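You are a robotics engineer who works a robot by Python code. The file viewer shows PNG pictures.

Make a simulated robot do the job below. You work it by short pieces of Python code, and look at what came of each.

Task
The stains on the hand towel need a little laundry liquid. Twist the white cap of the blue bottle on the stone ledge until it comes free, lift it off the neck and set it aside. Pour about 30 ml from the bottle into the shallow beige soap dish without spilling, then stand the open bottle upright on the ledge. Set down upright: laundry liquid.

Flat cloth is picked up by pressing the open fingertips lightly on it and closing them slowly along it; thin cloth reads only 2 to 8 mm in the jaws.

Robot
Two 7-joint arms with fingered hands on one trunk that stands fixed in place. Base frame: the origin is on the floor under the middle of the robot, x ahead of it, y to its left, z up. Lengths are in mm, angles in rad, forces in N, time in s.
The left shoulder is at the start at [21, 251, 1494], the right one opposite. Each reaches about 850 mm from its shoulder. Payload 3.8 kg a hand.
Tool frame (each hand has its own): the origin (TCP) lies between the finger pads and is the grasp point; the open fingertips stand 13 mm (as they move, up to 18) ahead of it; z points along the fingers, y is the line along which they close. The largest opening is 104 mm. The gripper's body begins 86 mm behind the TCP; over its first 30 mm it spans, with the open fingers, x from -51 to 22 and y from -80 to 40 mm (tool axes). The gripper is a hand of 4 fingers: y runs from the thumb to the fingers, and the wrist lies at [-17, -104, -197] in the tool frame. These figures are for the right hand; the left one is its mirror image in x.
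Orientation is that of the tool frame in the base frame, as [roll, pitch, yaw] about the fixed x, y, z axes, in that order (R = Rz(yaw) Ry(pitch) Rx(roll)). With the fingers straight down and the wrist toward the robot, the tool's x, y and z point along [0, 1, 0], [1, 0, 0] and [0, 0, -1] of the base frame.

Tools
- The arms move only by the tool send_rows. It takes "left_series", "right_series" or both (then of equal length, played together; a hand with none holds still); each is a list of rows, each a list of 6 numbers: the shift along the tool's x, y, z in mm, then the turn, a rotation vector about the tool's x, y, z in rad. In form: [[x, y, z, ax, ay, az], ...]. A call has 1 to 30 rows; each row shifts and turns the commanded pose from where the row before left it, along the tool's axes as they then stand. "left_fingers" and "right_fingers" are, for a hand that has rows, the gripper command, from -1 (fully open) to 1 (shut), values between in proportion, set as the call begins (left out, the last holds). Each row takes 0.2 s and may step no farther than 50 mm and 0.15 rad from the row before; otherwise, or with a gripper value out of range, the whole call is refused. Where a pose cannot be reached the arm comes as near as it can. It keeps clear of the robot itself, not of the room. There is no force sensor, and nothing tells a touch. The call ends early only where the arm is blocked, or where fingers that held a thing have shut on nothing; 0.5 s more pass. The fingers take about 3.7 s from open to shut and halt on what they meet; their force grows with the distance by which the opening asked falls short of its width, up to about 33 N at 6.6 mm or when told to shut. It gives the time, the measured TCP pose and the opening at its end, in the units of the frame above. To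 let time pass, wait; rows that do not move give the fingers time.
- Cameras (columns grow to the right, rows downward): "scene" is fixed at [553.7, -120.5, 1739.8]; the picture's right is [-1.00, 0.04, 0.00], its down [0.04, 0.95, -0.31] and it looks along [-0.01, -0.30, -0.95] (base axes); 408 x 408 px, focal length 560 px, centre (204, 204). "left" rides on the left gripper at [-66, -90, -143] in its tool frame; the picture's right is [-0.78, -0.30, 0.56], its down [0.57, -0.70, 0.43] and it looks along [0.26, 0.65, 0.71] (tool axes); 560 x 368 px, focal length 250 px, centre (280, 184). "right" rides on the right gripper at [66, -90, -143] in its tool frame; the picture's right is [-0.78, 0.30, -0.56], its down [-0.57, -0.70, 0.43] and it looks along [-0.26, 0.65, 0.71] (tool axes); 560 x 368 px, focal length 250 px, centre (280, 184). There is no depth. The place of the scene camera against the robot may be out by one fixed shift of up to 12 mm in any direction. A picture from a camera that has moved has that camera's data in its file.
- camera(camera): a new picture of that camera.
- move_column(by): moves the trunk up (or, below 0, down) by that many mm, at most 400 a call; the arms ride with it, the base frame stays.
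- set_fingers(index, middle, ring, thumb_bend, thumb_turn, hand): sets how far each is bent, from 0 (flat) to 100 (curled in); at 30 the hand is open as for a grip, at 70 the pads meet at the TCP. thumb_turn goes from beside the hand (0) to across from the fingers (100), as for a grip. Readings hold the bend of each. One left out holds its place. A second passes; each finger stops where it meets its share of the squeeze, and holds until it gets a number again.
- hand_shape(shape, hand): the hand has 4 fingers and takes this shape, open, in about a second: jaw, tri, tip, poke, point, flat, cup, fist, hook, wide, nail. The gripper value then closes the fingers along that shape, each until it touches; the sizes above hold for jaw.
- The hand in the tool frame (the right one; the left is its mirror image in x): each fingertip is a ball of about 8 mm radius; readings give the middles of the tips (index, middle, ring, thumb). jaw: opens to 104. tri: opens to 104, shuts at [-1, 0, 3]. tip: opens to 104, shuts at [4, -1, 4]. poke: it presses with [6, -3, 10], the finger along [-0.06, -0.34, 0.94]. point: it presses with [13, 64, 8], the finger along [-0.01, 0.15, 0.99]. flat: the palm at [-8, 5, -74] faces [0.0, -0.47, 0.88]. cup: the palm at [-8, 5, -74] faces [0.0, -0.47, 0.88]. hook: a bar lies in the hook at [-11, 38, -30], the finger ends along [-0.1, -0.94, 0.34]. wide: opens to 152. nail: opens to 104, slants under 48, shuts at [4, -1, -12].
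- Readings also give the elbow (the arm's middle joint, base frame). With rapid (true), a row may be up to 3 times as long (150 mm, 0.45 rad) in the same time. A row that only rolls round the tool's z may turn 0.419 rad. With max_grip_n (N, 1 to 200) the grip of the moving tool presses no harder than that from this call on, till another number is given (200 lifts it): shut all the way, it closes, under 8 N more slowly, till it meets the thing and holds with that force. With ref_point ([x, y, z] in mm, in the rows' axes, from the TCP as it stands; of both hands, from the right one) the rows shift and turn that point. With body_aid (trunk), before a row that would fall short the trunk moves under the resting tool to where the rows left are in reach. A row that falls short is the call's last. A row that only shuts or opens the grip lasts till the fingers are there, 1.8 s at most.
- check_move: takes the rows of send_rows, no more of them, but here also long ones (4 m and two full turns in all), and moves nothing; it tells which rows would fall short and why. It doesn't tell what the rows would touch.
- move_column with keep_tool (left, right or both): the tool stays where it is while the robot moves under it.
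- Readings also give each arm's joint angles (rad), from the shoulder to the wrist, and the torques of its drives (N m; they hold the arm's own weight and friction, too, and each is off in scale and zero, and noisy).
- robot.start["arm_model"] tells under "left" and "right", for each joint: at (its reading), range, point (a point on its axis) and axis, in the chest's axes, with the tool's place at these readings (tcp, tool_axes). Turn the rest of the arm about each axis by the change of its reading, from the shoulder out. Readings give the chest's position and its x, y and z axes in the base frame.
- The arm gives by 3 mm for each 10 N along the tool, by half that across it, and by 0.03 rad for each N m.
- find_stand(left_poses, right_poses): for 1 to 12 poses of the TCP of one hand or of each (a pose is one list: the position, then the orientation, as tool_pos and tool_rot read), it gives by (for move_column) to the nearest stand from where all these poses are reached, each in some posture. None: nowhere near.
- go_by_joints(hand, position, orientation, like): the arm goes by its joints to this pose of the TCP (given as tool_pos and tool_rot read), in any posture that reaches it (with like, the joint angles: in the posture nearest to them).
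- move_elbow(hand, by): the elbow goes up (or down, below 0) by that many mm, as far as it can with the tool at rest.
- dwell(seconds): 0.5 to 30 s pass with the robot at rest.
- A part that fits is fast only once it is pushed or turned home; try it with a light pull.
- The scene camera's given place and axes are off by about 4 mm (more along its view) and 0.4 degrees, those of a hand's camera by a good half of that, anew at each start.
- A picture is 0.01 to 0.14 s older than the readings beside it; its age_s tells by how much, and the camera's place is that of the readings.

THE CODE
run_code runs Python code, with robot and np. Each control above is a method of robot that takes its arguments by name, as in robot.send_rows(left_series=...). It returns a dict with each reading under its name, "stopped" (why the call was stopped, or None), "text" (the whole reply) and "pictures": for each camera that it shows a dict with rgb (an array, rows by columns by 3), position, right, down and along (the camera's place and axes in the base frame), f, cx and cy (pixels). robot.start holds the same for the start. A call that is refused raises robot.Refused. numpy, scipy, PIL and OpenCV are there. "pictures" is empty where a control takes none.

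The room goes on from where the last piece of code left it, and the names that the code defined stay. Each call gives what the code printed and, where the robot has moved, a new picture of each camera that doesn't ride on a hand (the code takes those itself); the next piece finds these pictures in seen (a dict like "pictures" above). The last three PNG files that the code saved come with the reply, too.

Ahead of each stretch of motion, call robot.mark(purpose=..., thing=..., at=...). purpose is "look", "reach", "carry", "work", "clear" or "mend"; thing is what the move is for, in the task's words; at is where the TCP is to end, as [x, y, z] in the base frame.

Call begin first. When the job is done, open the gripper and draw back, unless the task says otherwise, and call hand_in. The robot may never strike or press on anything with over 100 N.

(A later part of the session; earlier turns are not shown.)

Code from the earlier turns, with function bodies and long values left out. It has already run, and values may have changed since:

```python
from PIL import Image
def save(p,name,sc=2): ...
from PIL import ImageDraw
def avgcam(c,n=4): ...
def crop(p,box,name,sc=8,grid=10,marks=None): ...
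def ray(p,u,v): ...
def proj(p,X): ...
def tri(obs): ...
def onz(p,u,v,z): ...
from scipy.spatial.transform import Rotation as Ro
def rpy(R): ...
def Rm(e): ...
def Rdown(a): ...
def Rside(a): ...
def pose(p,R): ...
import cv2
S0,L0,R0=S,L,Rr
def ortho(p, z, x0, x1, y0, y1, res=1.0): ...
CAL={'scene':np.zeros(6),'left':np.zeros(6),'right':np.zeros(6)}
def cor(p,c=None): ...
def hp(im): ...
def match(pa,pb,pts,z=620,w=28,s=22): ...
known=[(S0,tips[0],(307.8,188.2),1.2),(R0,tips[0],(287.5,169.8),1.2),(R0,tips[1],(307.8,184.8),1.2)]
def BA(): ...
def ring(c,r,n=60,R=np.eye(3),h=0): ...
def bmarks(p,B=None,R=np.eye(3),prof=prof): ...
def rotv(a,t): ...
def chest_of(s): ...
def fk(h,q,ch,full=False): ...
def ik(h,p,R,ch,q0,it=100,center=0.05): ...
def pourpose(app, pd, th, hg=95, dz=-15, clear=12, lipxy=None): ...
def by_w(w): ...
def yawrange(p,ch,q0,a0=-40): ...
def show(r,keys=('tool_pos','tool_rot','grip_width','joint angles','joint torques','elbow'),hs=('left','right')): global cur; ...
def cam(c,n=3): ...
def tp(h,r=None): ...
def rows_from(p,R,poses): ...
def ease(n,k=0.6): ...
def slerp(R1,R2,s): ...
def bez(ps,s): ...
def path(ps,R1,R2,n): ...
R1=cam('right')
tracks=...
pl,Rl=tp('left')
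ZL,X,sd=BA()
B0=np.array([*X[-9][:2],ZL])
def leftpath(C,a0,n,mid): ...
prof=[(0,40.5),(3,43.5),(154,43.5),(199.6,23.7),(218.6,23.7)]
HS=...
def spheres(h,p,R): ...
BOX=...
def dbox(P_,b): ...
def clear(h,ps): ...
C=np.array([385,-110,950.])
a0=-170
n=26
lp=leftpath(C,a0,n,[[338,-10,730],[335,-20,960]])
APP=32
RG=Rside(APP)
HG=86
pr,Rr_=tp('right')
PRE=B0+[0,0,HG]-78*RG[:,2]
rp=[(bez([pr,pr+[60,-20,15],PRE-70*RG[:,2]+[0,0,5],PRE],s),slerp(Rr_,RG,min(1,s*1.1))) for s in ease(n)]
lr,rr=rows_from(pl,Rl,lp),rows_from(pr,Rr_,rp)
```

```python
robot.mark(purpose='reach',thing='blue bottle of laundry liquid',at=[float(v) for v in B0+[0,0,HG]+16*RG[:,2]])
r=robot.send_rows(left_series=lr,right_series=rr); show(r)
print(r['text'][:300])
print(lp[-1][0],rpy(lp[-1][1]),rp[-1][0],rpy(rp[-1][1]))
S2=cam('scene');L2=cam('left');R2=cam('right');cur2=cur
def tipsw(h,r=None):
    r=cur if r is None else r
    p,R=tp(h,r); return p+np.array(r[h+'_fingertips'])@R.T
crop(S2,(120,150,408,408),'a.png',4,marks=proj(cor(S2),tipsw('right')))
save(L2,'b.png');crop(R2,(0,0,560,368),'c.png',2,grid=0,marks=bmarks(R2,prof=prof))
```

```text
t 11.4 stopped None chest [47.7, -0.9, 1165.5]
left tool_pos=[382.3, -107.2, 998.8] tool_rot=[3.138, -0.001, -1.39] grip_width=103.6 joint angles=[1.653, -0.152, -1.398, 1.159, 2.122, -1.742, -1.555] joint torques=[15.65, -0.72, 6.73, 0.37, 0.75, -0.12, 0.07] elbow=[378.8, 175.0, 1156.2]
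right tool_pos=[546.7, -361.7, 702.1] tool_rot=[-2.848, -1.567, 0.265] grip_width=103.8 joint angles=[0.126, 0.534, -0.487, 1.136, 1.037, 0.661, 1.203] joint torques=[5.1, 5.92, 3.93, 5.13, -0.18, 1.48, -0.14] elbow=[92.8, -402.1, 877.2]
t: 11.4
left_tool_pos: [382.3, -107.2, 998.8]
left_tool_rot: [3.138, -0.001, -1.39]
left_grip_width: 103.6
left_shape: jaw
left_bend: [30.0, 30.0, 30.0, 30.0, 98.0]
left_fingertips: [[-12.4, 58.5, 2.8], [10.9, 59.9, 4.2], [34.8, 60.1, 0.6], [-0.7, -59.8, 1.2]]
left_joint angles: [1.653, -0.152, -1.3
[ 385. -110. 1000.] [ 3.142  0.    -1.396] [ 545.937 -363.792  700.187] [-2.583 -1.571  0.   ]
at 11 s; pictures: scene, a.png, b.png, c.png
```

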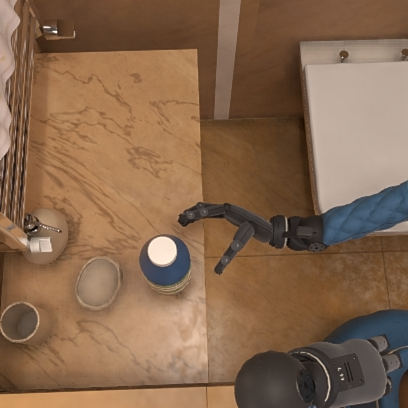

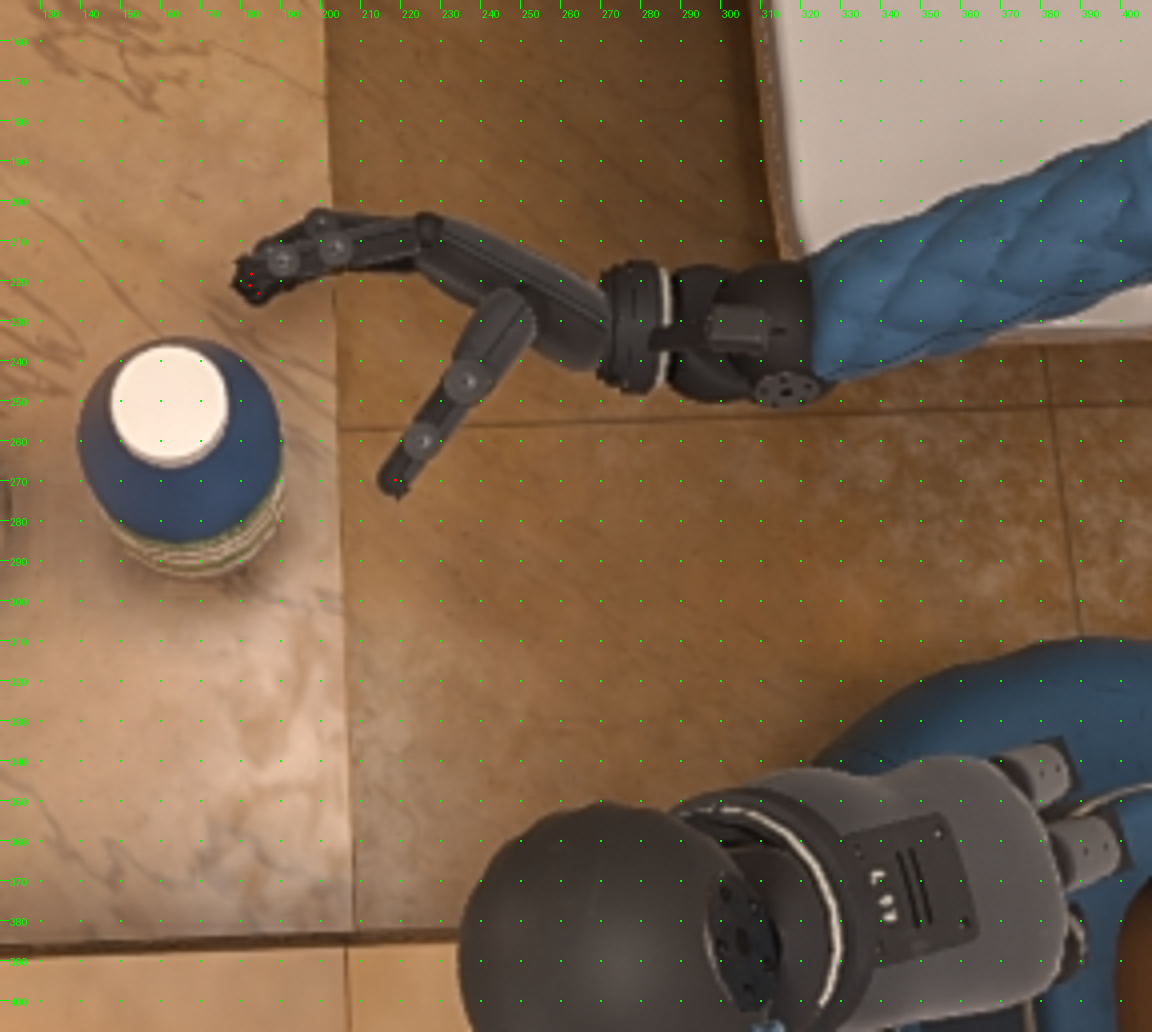

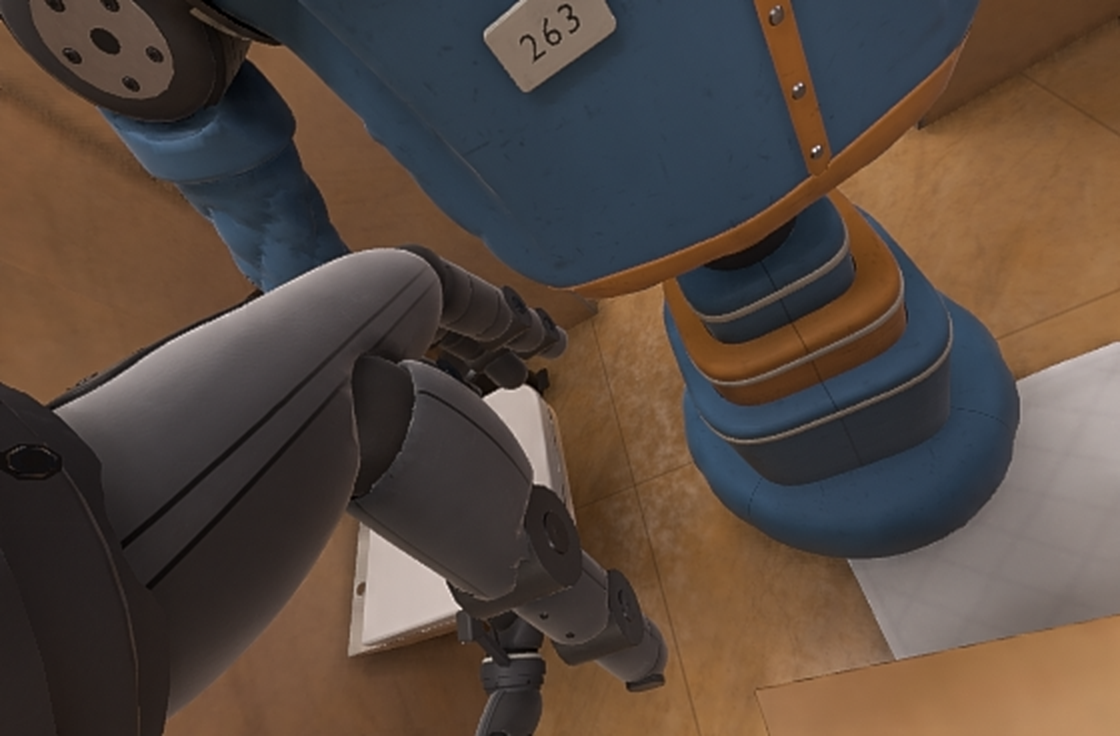

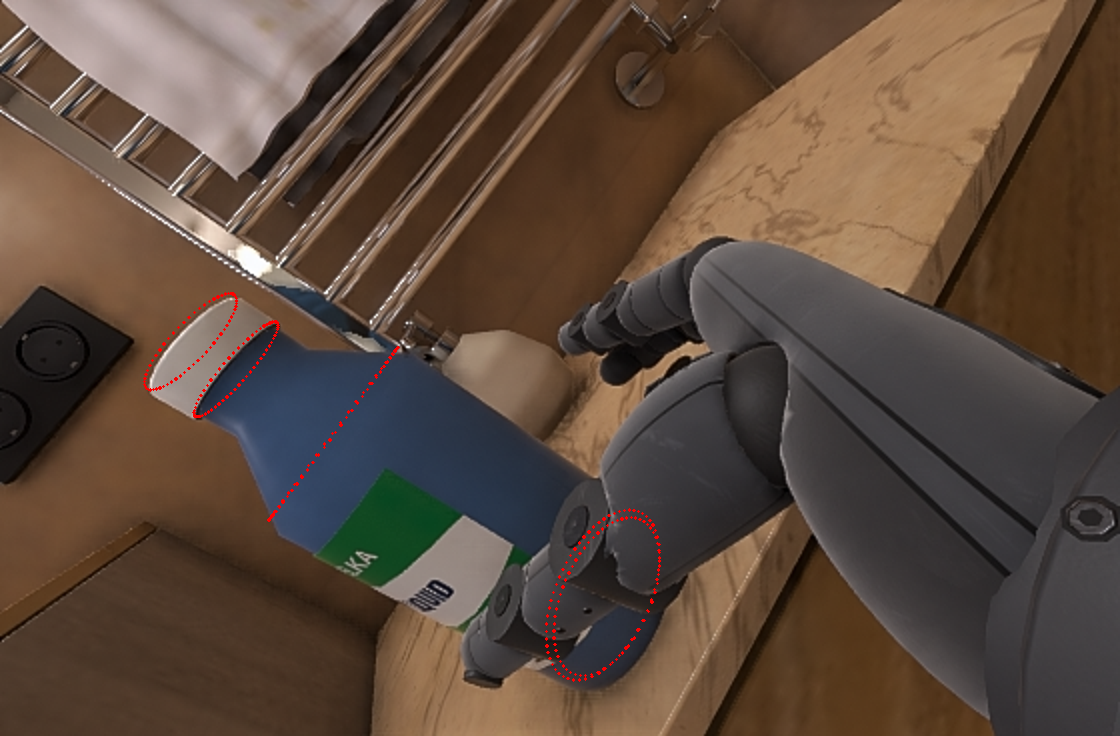

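```python
def toolview(p,h,xt,name,circ=(),r=None,sc=5):
    P_,R=tp(h,r); ys=np.arange(-100,100,1/sc); zs=np.arange(60,-130,-1/sc)
    Y,Z=np.meshgrid(ys,zs); W=P_+np.stack([np.full(Y.size,xt),Y.ravel(),Z.ravel()],1)@R.T
    uv=proj(cor(p),W).reshape(Y.shape+(2,)).astype(np.float32)-0.5
    im=cv2.remap(p['rgb'],uv[...,0],uv[...,1],cv2.INTER_CUBIC); im=(255*(im/255.)**0.7).astype(np.uint8)
    im=Image.fromarray(im); d=ImageDraw.Draw(im)
    for y in range(-100,100,20):
        d.text(((y+100)*sc,0),str(y),fill=(0,255,0))
        for z in range(60,-130,-20): d.ellipse([(y+100)*sc-1,(60-z)*sc-1,(y+100)*sc+1,(60-z)*sc+1],fill=(0,255,0)); d.text((0,(60-z)*sc),str(z),fill=(0,255,0))
    for y,z,rr_,col in circ: d.ellipse([(y+100-rr_)*sc,(60-z-rr_)*sc,(y+100+rr_)*sc,(60-z+rr_)*sc],outline=col)
    im.save(name)
toolview(S2,'right',8,'a.png',[(0,0,43.5,'red'),(5,-14,43.5,'cyan')])
crop(R2,(50,120,350,368),'b.png',4,marks=bmarks(R2,prof=prof))
```

```text
at 11 s; pictures: a.png, b.png
```

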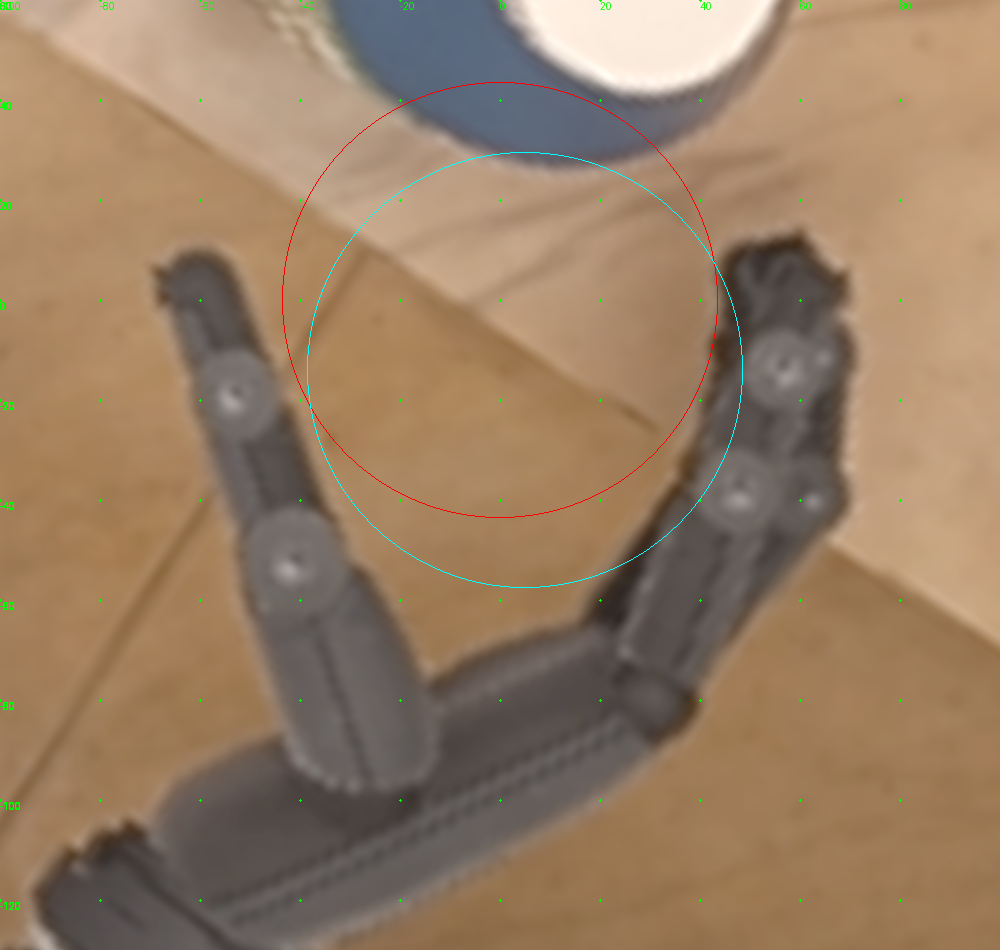

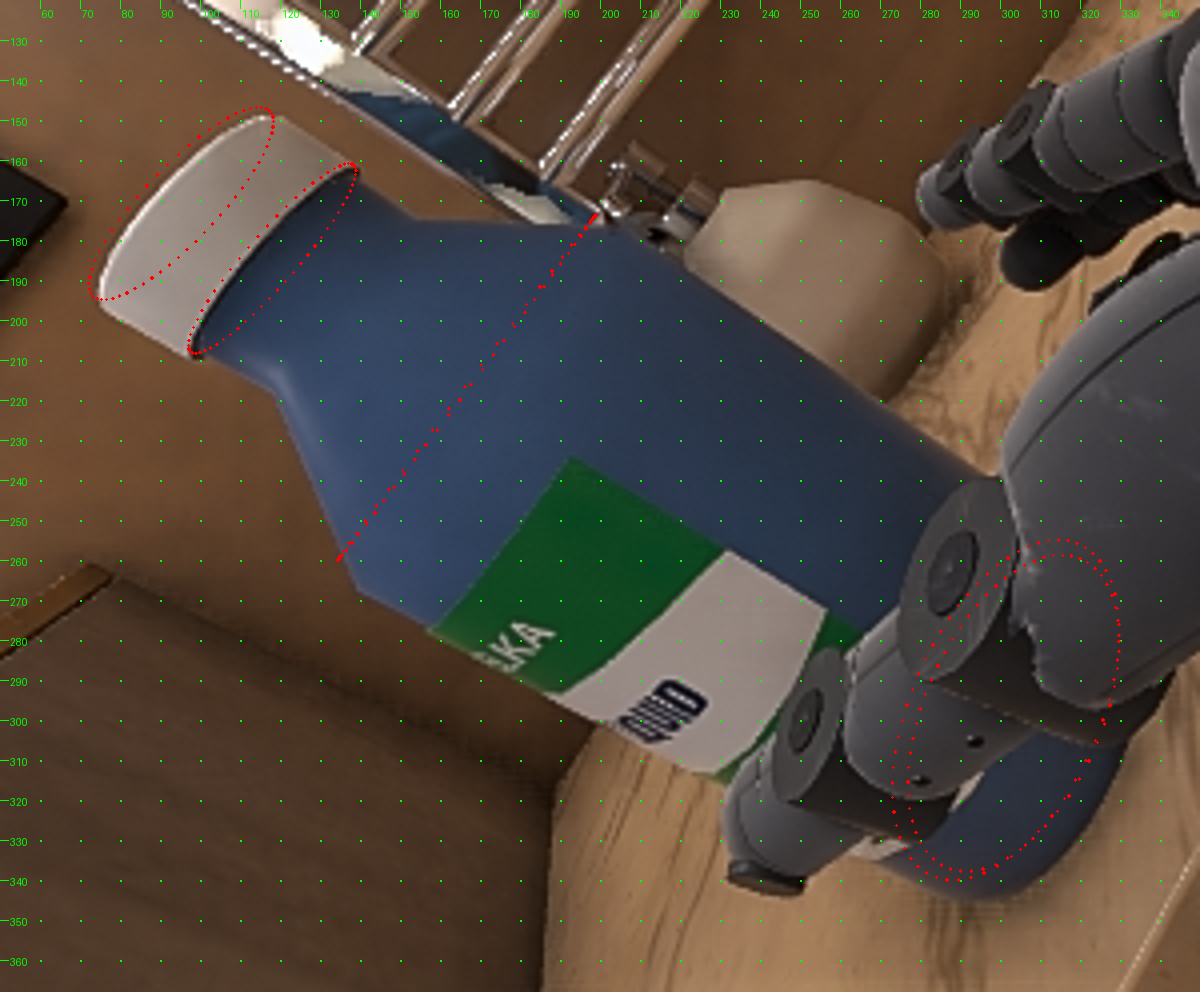

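```python
tracks[-4][0].append((R2,192.6,234.0));tracks[-2][0].append((R2,231.3,257.3));tracks[-1][0].append((R2,256.6,272.3))
known.append((S2,tipsw('right')[3],(218.2,269.8),0.6))
ZL,X,sd=BA(); print(np.hstack([X,sd])[-9:])
B0=np.array([*X[-9][:2],ZL]); print(B0,X[-9][2]-ZL)
def sil(p,u,v,B,ax=np.array([0,0,1.])):
    o,d=ray(cor(p),u,v); n=np.cross(d,ax); n/=np.linalg.norm(n); dist=(o-B)@n
    t=np.linalg.lstsq(np.stack([d,-ax],1),B-o,rcond=None)[0]; return round(float(dist),1),round(float(t[1]),1)
for uv in [(74.5,195.5),(97,209),(100,208.5),(118.5,218),(139,267.5),(170,284.5),(215,310),(118,149),(138.5,162),(138,165),(153.5,174.5),(203,176),(240,200.5),(280,227)]: print(uv,sil(R2,*uv,B0))
for uv in [(373,31),(330,75.7),(305,102)]: print(uv,sil(R1,*uv,B0))
crop(R2,(50,120,350,368),'b.png',4,marks=bmarks(R2,prof=prof))
```

```text
cost 20.30639607623245 147 ledge z 610.2510793337992 1.9561122257710943
{'scene': array([ 0.665,  2.895,  2.934, -0.009,  0.001, -0.005]), 'left': array([-0.005,  0.962,  3.383,  0.   ,  0.002,  0.002]), 'right': array([-1.041,  0.532,  4.17 , -0.004, -0.004, -0.001])}
[[ 611.493 -322.215  829.397    1.275    0.854    1.46 ]
 [ 876.363 -226.899  715.085    2.268    1.253    2.367]
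 [ 454.328 -105.575  862.527    1.122    0.968    1.397]
 [ 547.649 -105.925  862.851    1.275    1.003    1.422]
 [ 538.241 -842.324  610.251    2.081    2.857    1.959]
 [ 566.589 -326.263  747.057    1.369    0.613    0.71 ]
 [ 565.053 -326.446  642.981    1.683    0.705    1.279]
 [ 566.594 -326.54   713.755    1.382    0.583    0.702]
 [ 565.785 -326.657  690.639    1.45     0.579    0.758]]
[ 611.493 -322.215  610.251] 219.14547664520876
(74.5, 195.5) (-23.5, 221.0)
(97, 209) (-24.0, 203.2)
(100, 208.5) (-22.7, 201.8)
(118.5, 218) (-22.0, 187.2)
(139, 267.5) (-45.6, 152.3)
(170, 284.5) (-46.1, 125.1)
(215, 310) (-47.4, 81.7)
(118, 149) (22.8, 220.4)
(138.5, 162) (22.9, 202.6)
(138, 165) (20.7, 201.5)
(153.5, 174.5) (21.0, 187.5)
(203, 176) (43.1, 154.3)
(240, 200.5) (43.5, 114.6)
(280, 227) (44.1, 67.1)
(373, 31) (43.6, 152.9)
(330, 75.7) (43.0, 80.2)
(305, 102) (42.9, 24.3)
at 11 s; pictures: b.png
```

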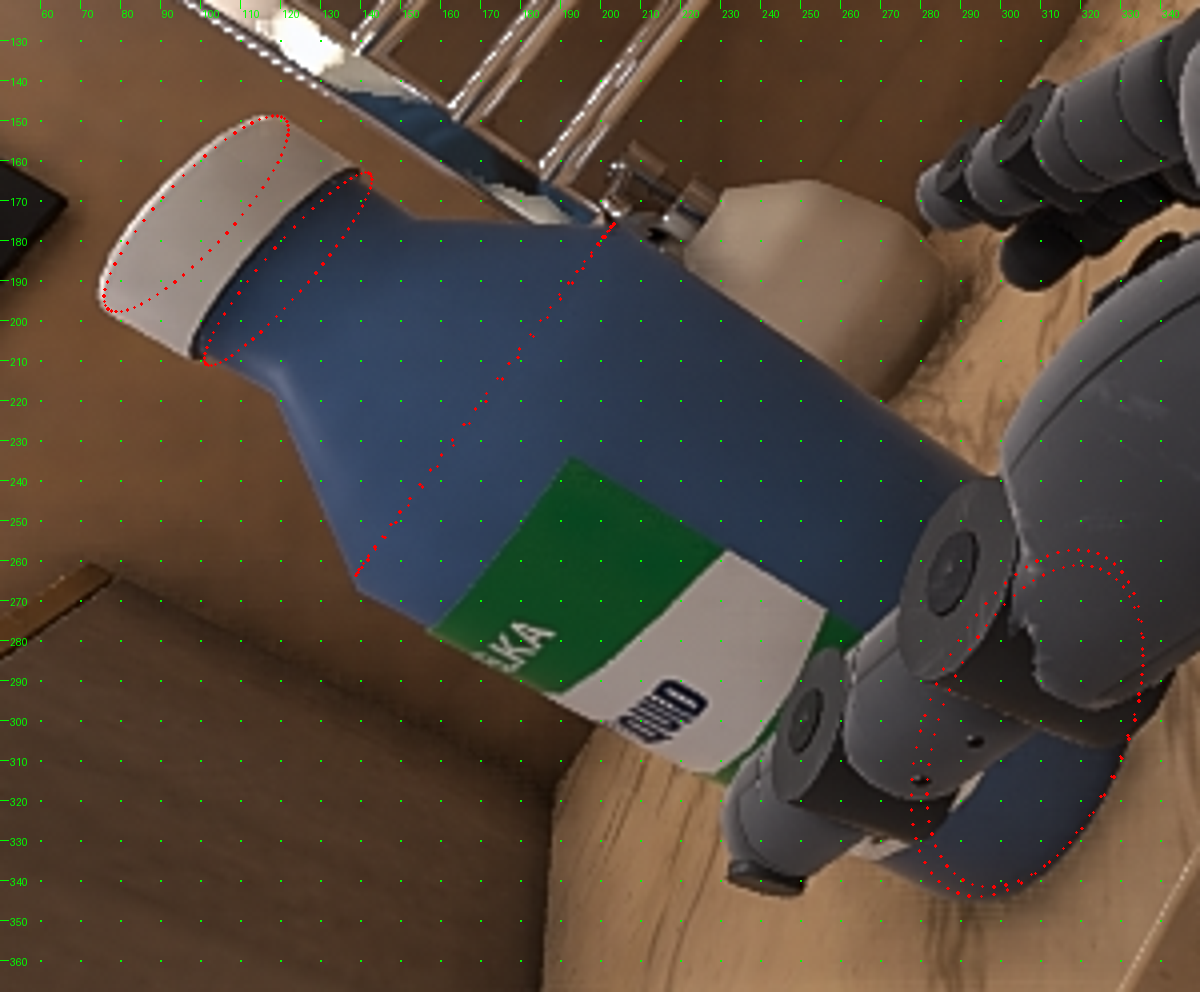

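```python
def move(h,ps,fingers=None,**kw):
    p,R=tp(h); a={h+'_series':rows_from(p,R,ps)}
    if fingers is not None: a[h+'_fingers']=fingers
    r=robot.send_rows(**a,**kw); show(r,hs=(h,))
    p,R=tp(h); print('  err',p-ps[-1][0],Ro.from_matrix(R@ps[-1][1].T).as_rotvec()); return r
G=np.array([611,-321.7,698])-3*RG[:,2]
p,R=tp('right')
move('right',path([p,G],R,RG,6))
S3=cam('scene');R3=cam('right');cur3=cur
toolview(S3,'right',8,'a.png',[(0,3,44.3,'red')]); crop(R3,(0,0,560,368),'b.png',2,grid=0,marks=bmarks(R3,prof=prof))
```

```text
t 13.1 stopped None chest [47.9, -0.8, 1165.5]
right tool_pos=[609.5, -324.1, 697.7] tool_rot=[0.818, -1.564, 2.885] grip_width=103.8 joint angles=[0.34, 0.398, -0.552, 0.895, 0.977, 0.66, 1.23] joint torques=[7.24, 3.75, 2.79, 4.62, -0.28, 1.73, -0.06] elbow=[153.4, -361.1, 872.4]
  err [ 1.044 -0.81  -0.3  ] [-0.002 -0.007  0.003]
at 13 s; pictures: scene, a.png, b.png
```

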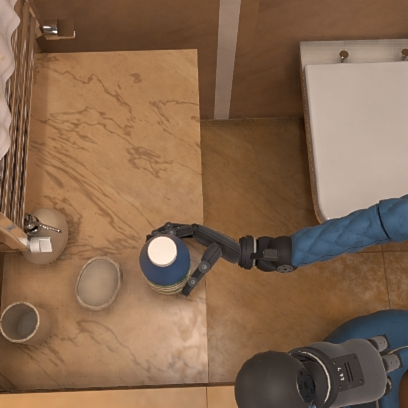

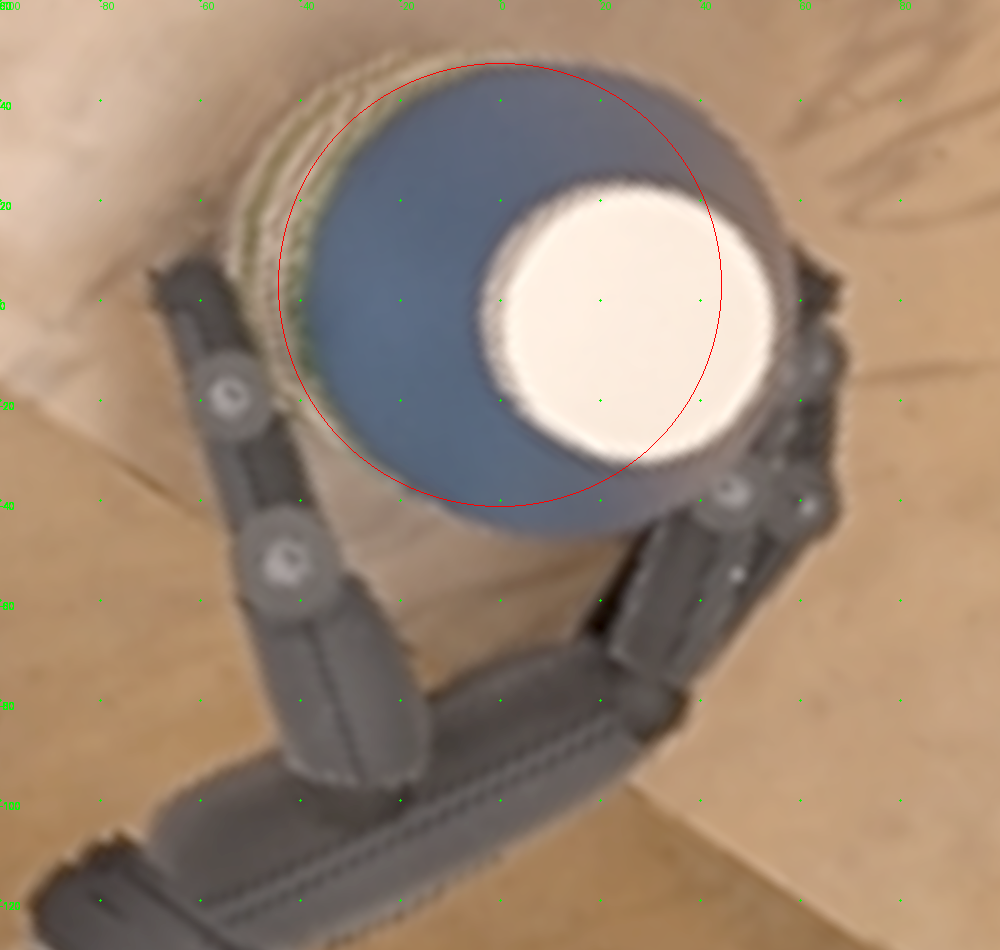

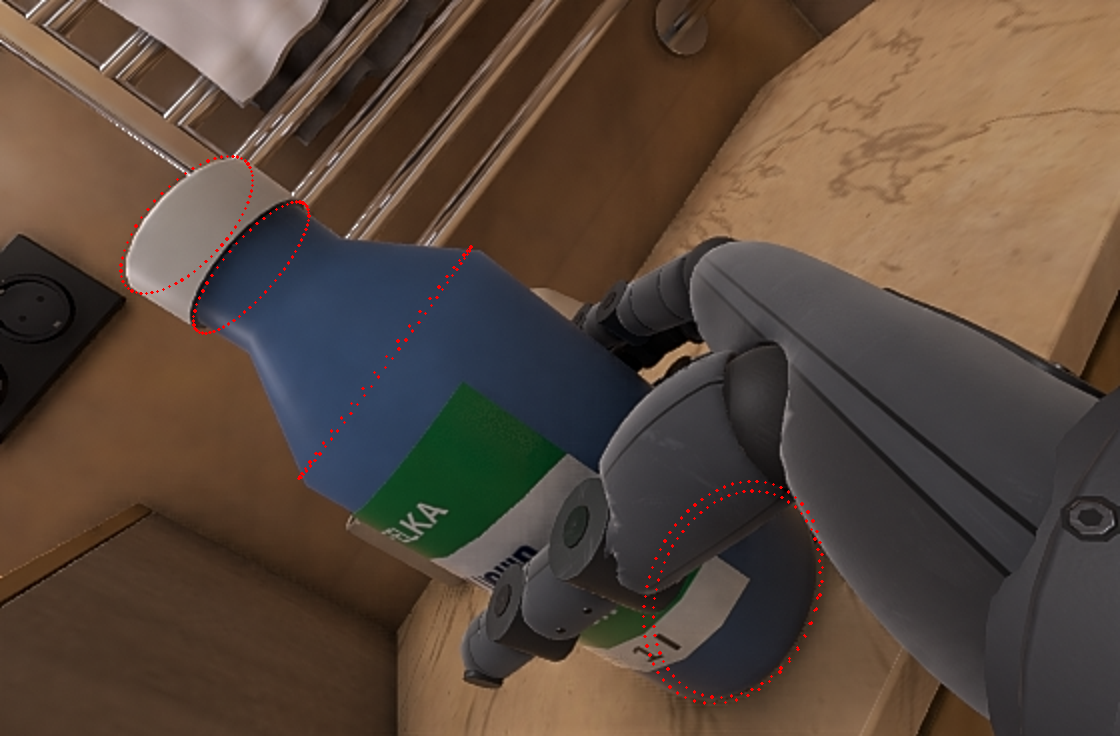

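```python
Z6=[0.,0,0,0,0,0]
r=robot.send_rows(right_series=[Z6,Z6],right_fingers=1); show(r,hs=('right',)); print(r['right_fingertips'],r['right_bend'])
S4=cam('scene');R4=cam('right');cur4=cur
toolview(S4,'right',8,'a.png',[(0,3,44.3,'red')]); crop(R4,(0,0,560,368),'b.png',2,grid=0,marks=bmarks(R4,prof=prof))
```

```text
t 14.6 stopped None chest [47.9, -0.7, 1165.5]
right tool_pos=[609.3, -324.6, 697.9] tool_rot=[0.6, -1.565, 3.105] grip_width=83.9 joint angles=[0.34, 0.401, -0.553, 0.899, 0.977, 0.656, 1.232] joint torques=[6.84, 4.63, 2.95, 4.44, -0.16, 1.42, -0.11] elbow=[155.5, -363.3, 871.9]
[[11.7, 48.8, 4.0], [-11.2, 48.1, 4.3], [-34.0, 48.3, 0.6], [0.4, -50.1, 3.5]] [38.0, 38.0, 38.0, 37.0, 99.0]
at 15 s; pictures: scene, a.png, b.png
```

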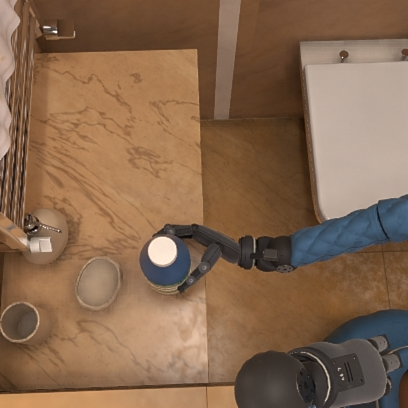

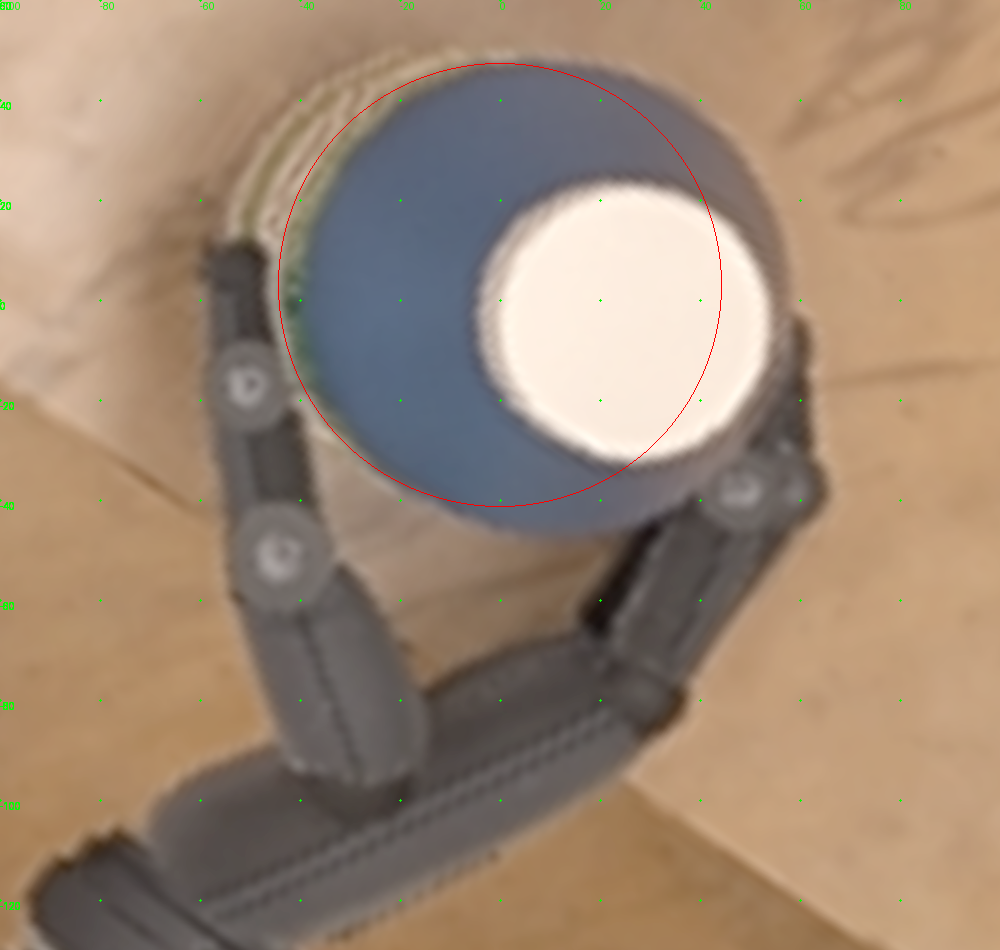

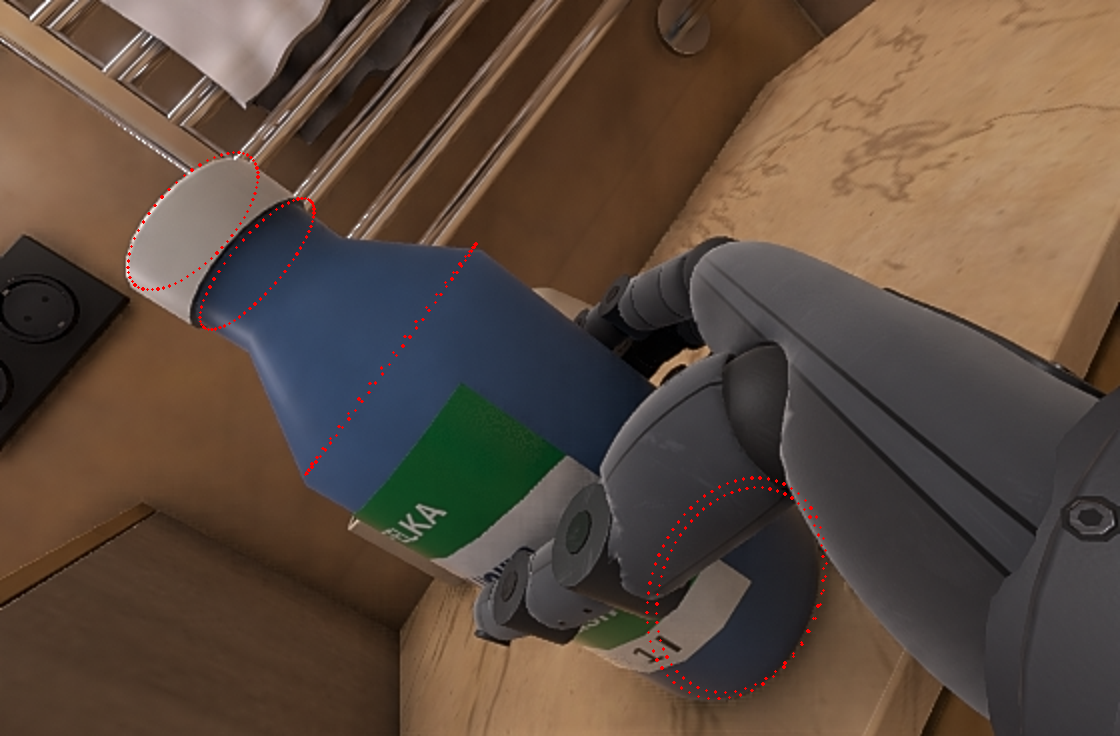

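```python
C=np.array([372,-135,950.]); RH=Rside(68)
pr,Rr_=tp('right');pl,Rl=tp('left'); PG,RGm=pr.copy(),Rr_.copy()
H=C-[0,0,132]-3*RH[:,2]
n=16
rp=[(bez([pr,pr+[0,0,90],[400,-310,800],H],s),slerp(Rr_,RH,s)) for s in ease(n,.8)]
lp=path([pl,C+[0,0,42]],Rl,Rdown(-170),n)
print(clear('right',rp),min(dbox(p,BOX['vanity']) for p,_ in rp)-45)
lr,rr=rows_from(pl,Rl,lp),rows_from(pr,Rr_,rp)
print(robot.check_move(left_series=lr,right_series=rr)['text'])
ps=[lp[-1]]+[(C,Rdown(a)) for a in np.arange(-170,51,10)]
print(robot.check_move(left_series=rows_from(pl,Rl,ps))['text'])
```

```text
{'vanity': 47, 'ledge': 36, 'rail': 166, 'disp': 135, 'wall': 417} 43.992339190827266
every row is in reach
left fingertips at the last pose, as now bent (base frame): [[313.0, -133.0, 990.0], [315.0, -156.0, 989.0], [320.0, -180.0, 993.0], [432.0, -125.0, 992.0]]
right fingertips at the last pose, as now bent (base frame): [[417.0, -151.0, 829.0], [417.0, -151.0, 807.0], [416.0, -155.0, 784.0], [325.0, -114.0, 818.0]]
every row is in reach
left fingertips at the last pose, as now bent (base frame): [[420.0, -99.0, 948.0], [403.0, -83.0, 947.0], [385.0, -67.0, 951.0], [334.0, -181.0, 950.0]]
at 15 s; pictures: scene
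```

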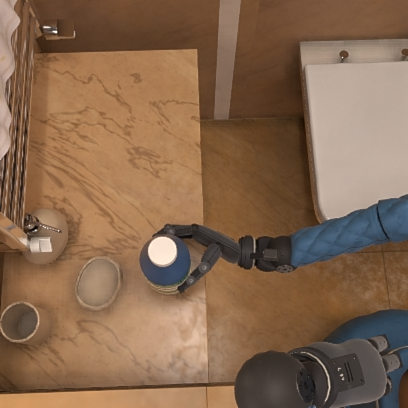

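```python
robot.mark(purpose='carry',thing='blue bottle of laundry liquid',at=[float(v) for v in H])
move('right',rp[:4]); print(cur['right_fingertips'])
R5=cam('right');S5=cam('scene');cur5=cur
Image.fromarray(np.vstack([R4['rgb'],R5['rgb']])).resize((1120,1472),Image.LANCZOS).save('a.png')
```

```text
t 15.9 stopped None chest [48.4, -3.1, 1163.8]
right tool_pos=[592.4, -322.2, 739.3] tool_rot=[1.506, -1.567, 2.302] grip_width=83.8 joint angles=[0.22, 0.531, -0.501, 1.199, 1.018, 0.517, 1.183] joint torques=[8.7, 5.33, 5.11, 7.47, -0.35, 3.25, 0.23] elbow=[120.6, -400.5, 882.1]
  err [0.242 0.292 0.858] [-0.003  0.002 -0.006]
[[10.9, 48.2, 3.8], [-11.3, 48.4, 3.6], [-33.6, 49.1, 0.9], [0.4, -50.1, 3.5]]
at 16 s; pictures: scene, a.png
```

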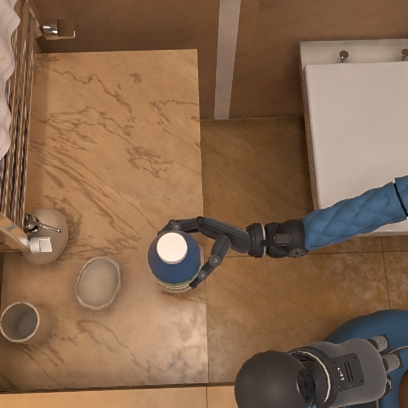

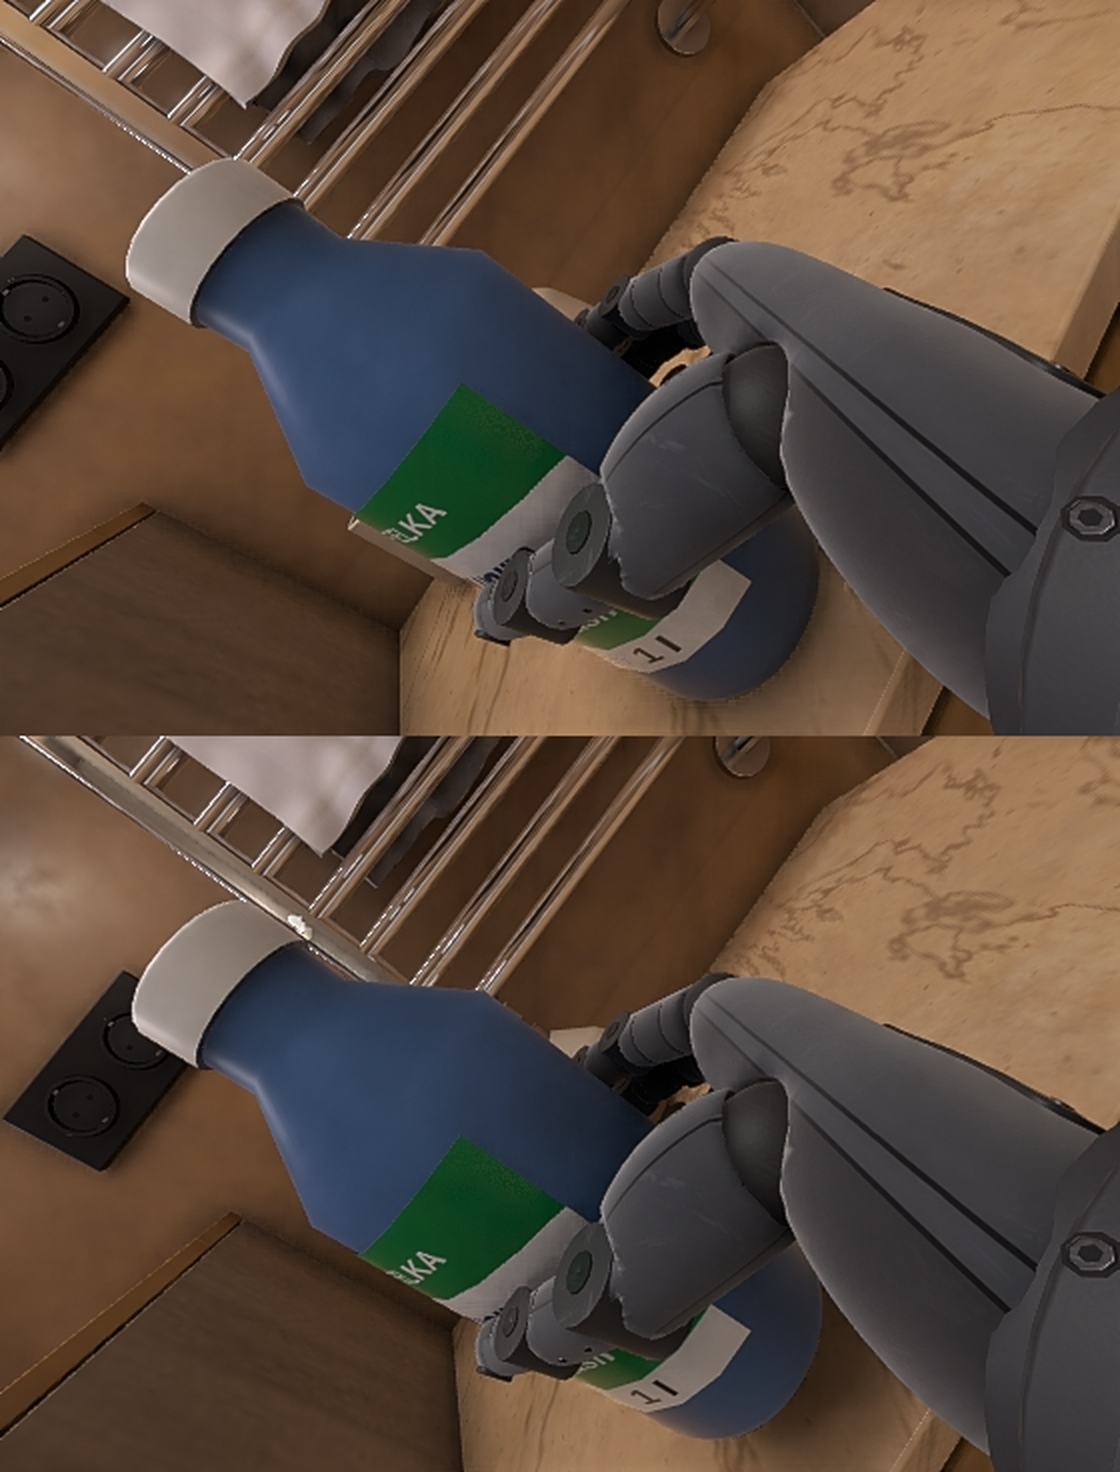

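```python
def shift(pa,pb,u,v,w=14,s=14):
    A=pa['rgb'].astype(np.float32);B=pb['rgb'].astype(np.float32)
    m=cv2.matchTemplate(B[v-w-s:v+w+s+1,u-w-s:u+w+s+1],A[v-w:v+w+1,u-w:u+w+1],cv2.TM_CCOEFF_NORMED); i,j=np.unravel_index(m.argmax(),m.shape)
    if not(0<i<2*s and 0<j<2*s): return None
    di=0.5*(m[i-1,j]-m[i+1,j])/(m[i-1,j]-2*m[i,j]+m[i+1,j]); dj=0.5*(m[i,j-1]-m[i,j+1])/(m[i,j-1]-2*m[i,j]+m[i,j+1])
    return round(float(j+dj-s),2),round(float(i+di-s),2)
FP=[(230,200),(210,268),(372,296),(326,330),(130,176)]
def slip(pa,pb): return [shift(pa,pb,u,v,w=10,s=12) for u,v in FP]
print(slip(R5,R4))
r=robot.dwell(seconds=1.0); show(r,hs=('right',)); print(r['right_fingertips'])
R6=cam('right'); print(slip(R5,R6))
S6=cam('scene');toolview(S6,'right',8,'a.png',[(0,3,44.3,'red')])
```

```text
[(0.41, -7.96), (-0.44, -4.61), (0.73, -6.45), (2.03, -3.32), (-1.82, -3.46)]
t 16.9 stopped None chest [48.5, -3.2, 1163.8]
right tool_pos=[592.7, -322.1, 739.5] tool_rot=[1.06, -1.567, 2.748] grip_width=83.1 joint angles=[0.222, 0.531, -0.504, 1.196, 1.014, 0.52, 1.185] joint torques=[8.47, 5.02, 5.23, 7.65, -0.26, 3.14, 0.2] elbow=[120.7, -401.4, 879.9]
[[10.9, 48.2, 3.8], [-11.3, 48.4, 3.6], [-33.4, 48.2, -0.4], [1.2, -49.0, 3.1]]
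[(-1.64, -2.03), (-1.63, -2.15), (-1.29, 0.42), (-1.93, 0.15), (-0.1, -2.85)]
at 17 s; pictures: scene, a.png
```

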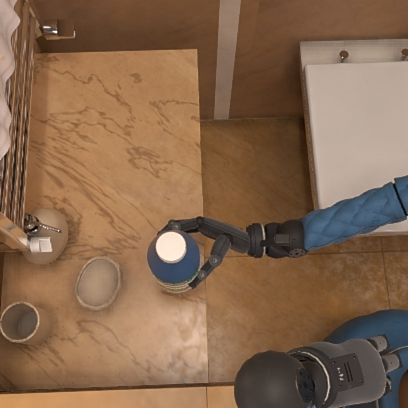

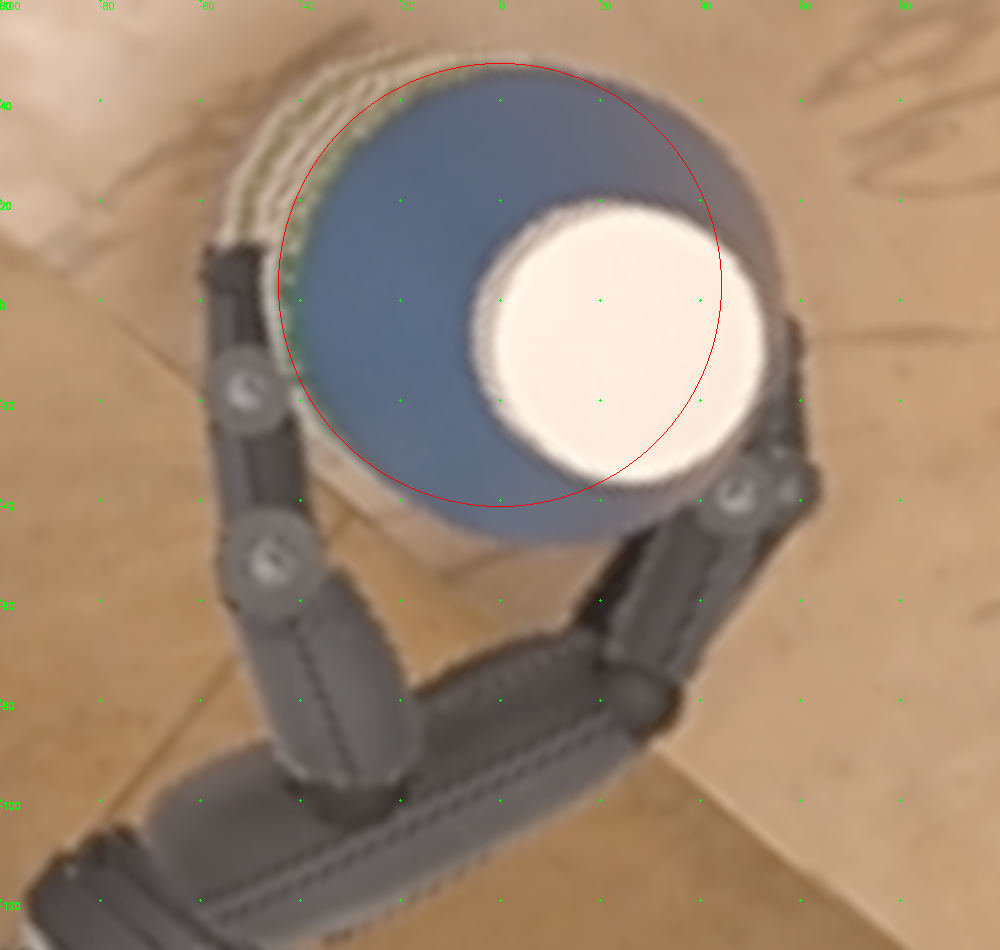

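```python
def move2(lp,rp,**kw):
    pl,Rl=tp('left');pr,Rr_=tp('right')
    r=robot.send_rows(left_series=rows_from(pl,Rl,lp),right_series=rows_from(pr,Rr_,rp),**kw); show(r)
    for h,ps in (('left',lp),('right',rp)):
        p,R=tp(h); print('  err',h,p-ps[-1][0],Ro.from_matrix(R@ps[-1][1].T).as_rotvec())
    return r
pl,Rl=tp('left')
move2(path([pl,C+[0,0,42]],Rl,Rdown(-170),12),rp[4:])
robot.mark(purpose='reach',thing='white cap',at=[float(v) for v in C])
r=robot.hand_shape(shape='tri',hand='left'); show(r); print(r['left_fingertips'],r['right_fingertips'])
R7=cam('right');L7=cam('left');S7=cam('scene');cur7=cur; print(slip(R6,R7))
save(R7,'a.png');save(L7,'b.png')
```

```text
t 19.8 stopped None chest [48.5, -1.2, 1163.1]
left tool_pos=[372.3, -137.1, 992.9] tool_rot=[-3.139, 0.001, -1.399] grip_width=103.6 joint angles=[1.724, -0.237, -1.515, 1.073, 2.22, -1.67, -1.607] joint torques=[14.75, -0.08, 6.63, 0.06, 0.72, -0.13, 0.05] elbow=[372.0, 147.9, 1174.5]
right tool_pos=[369.6, -137.4, 816.4] tool_rot=[2.577, -1.568, 1.75] grip_width=83.2 joint angles=[-0.267, 0.764, -0.597, 2.004, 0.967, 0.405, 0.984] joint torques=[2.99, 3.08, 3.5, 9.13, -0.38, 2.76, 0.1] elbow=[-3.3, -464.3, 927.4]
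  err left [ 0.3 -2.1  0.9] [ 0.001 -0.002 -0.003]
  err right [-1.276  0.382 -1.6  ] [-0.003 -0.001 -0.001]
t 20.7 stopped None chest [48.5, -1.2, 1163.1]
left tool_pos=[372.3, -137.0, 992.9] tool_rot=[-3.139, 0.0, -1.399] grip_width=103.7 joint angles=[1.724, -0.236, -1.515, 1.075, 2.22, -1.67, -1.607] joint torques=[15.12, 0.47, 6.56, 0.11, 0.73, -0.12, 0.08] elbow=[372.0, 147.9, 1174.5]
right tool_pos=[368.7, -137.5, 818.5] tool_rot=[2.706, -1.567, 1.623] grip_width=83.2 joint angles=[-0.269, 0.764, -0.595, 2.007, 0.969, 0.401, 0.981] joint torques=[2.88, 4.02, 3.83, 9.31, -0.32, 2.8, 0.17] elbow=[-3.3, -464.3, 927.4]
[[-12.4, 58.5, 2.8], [10.9, 59.9, 4.2], [30.2, -7.1, -48.8], [-0.7, -59.8, 1.2]] [[10.9, 48.2, 3.8], [-11.3, 48.4, 3.6], [-34.2, 49.1, 1.5], [0.4, -49.7, 2.6]]
[(0.62, 0.64), (1.04, 0.78), (0.34, -0.16), (0.71, -0.05), (-2.34, 5.2)]
at 21 s; pictures: scene, a.png, b.png
```

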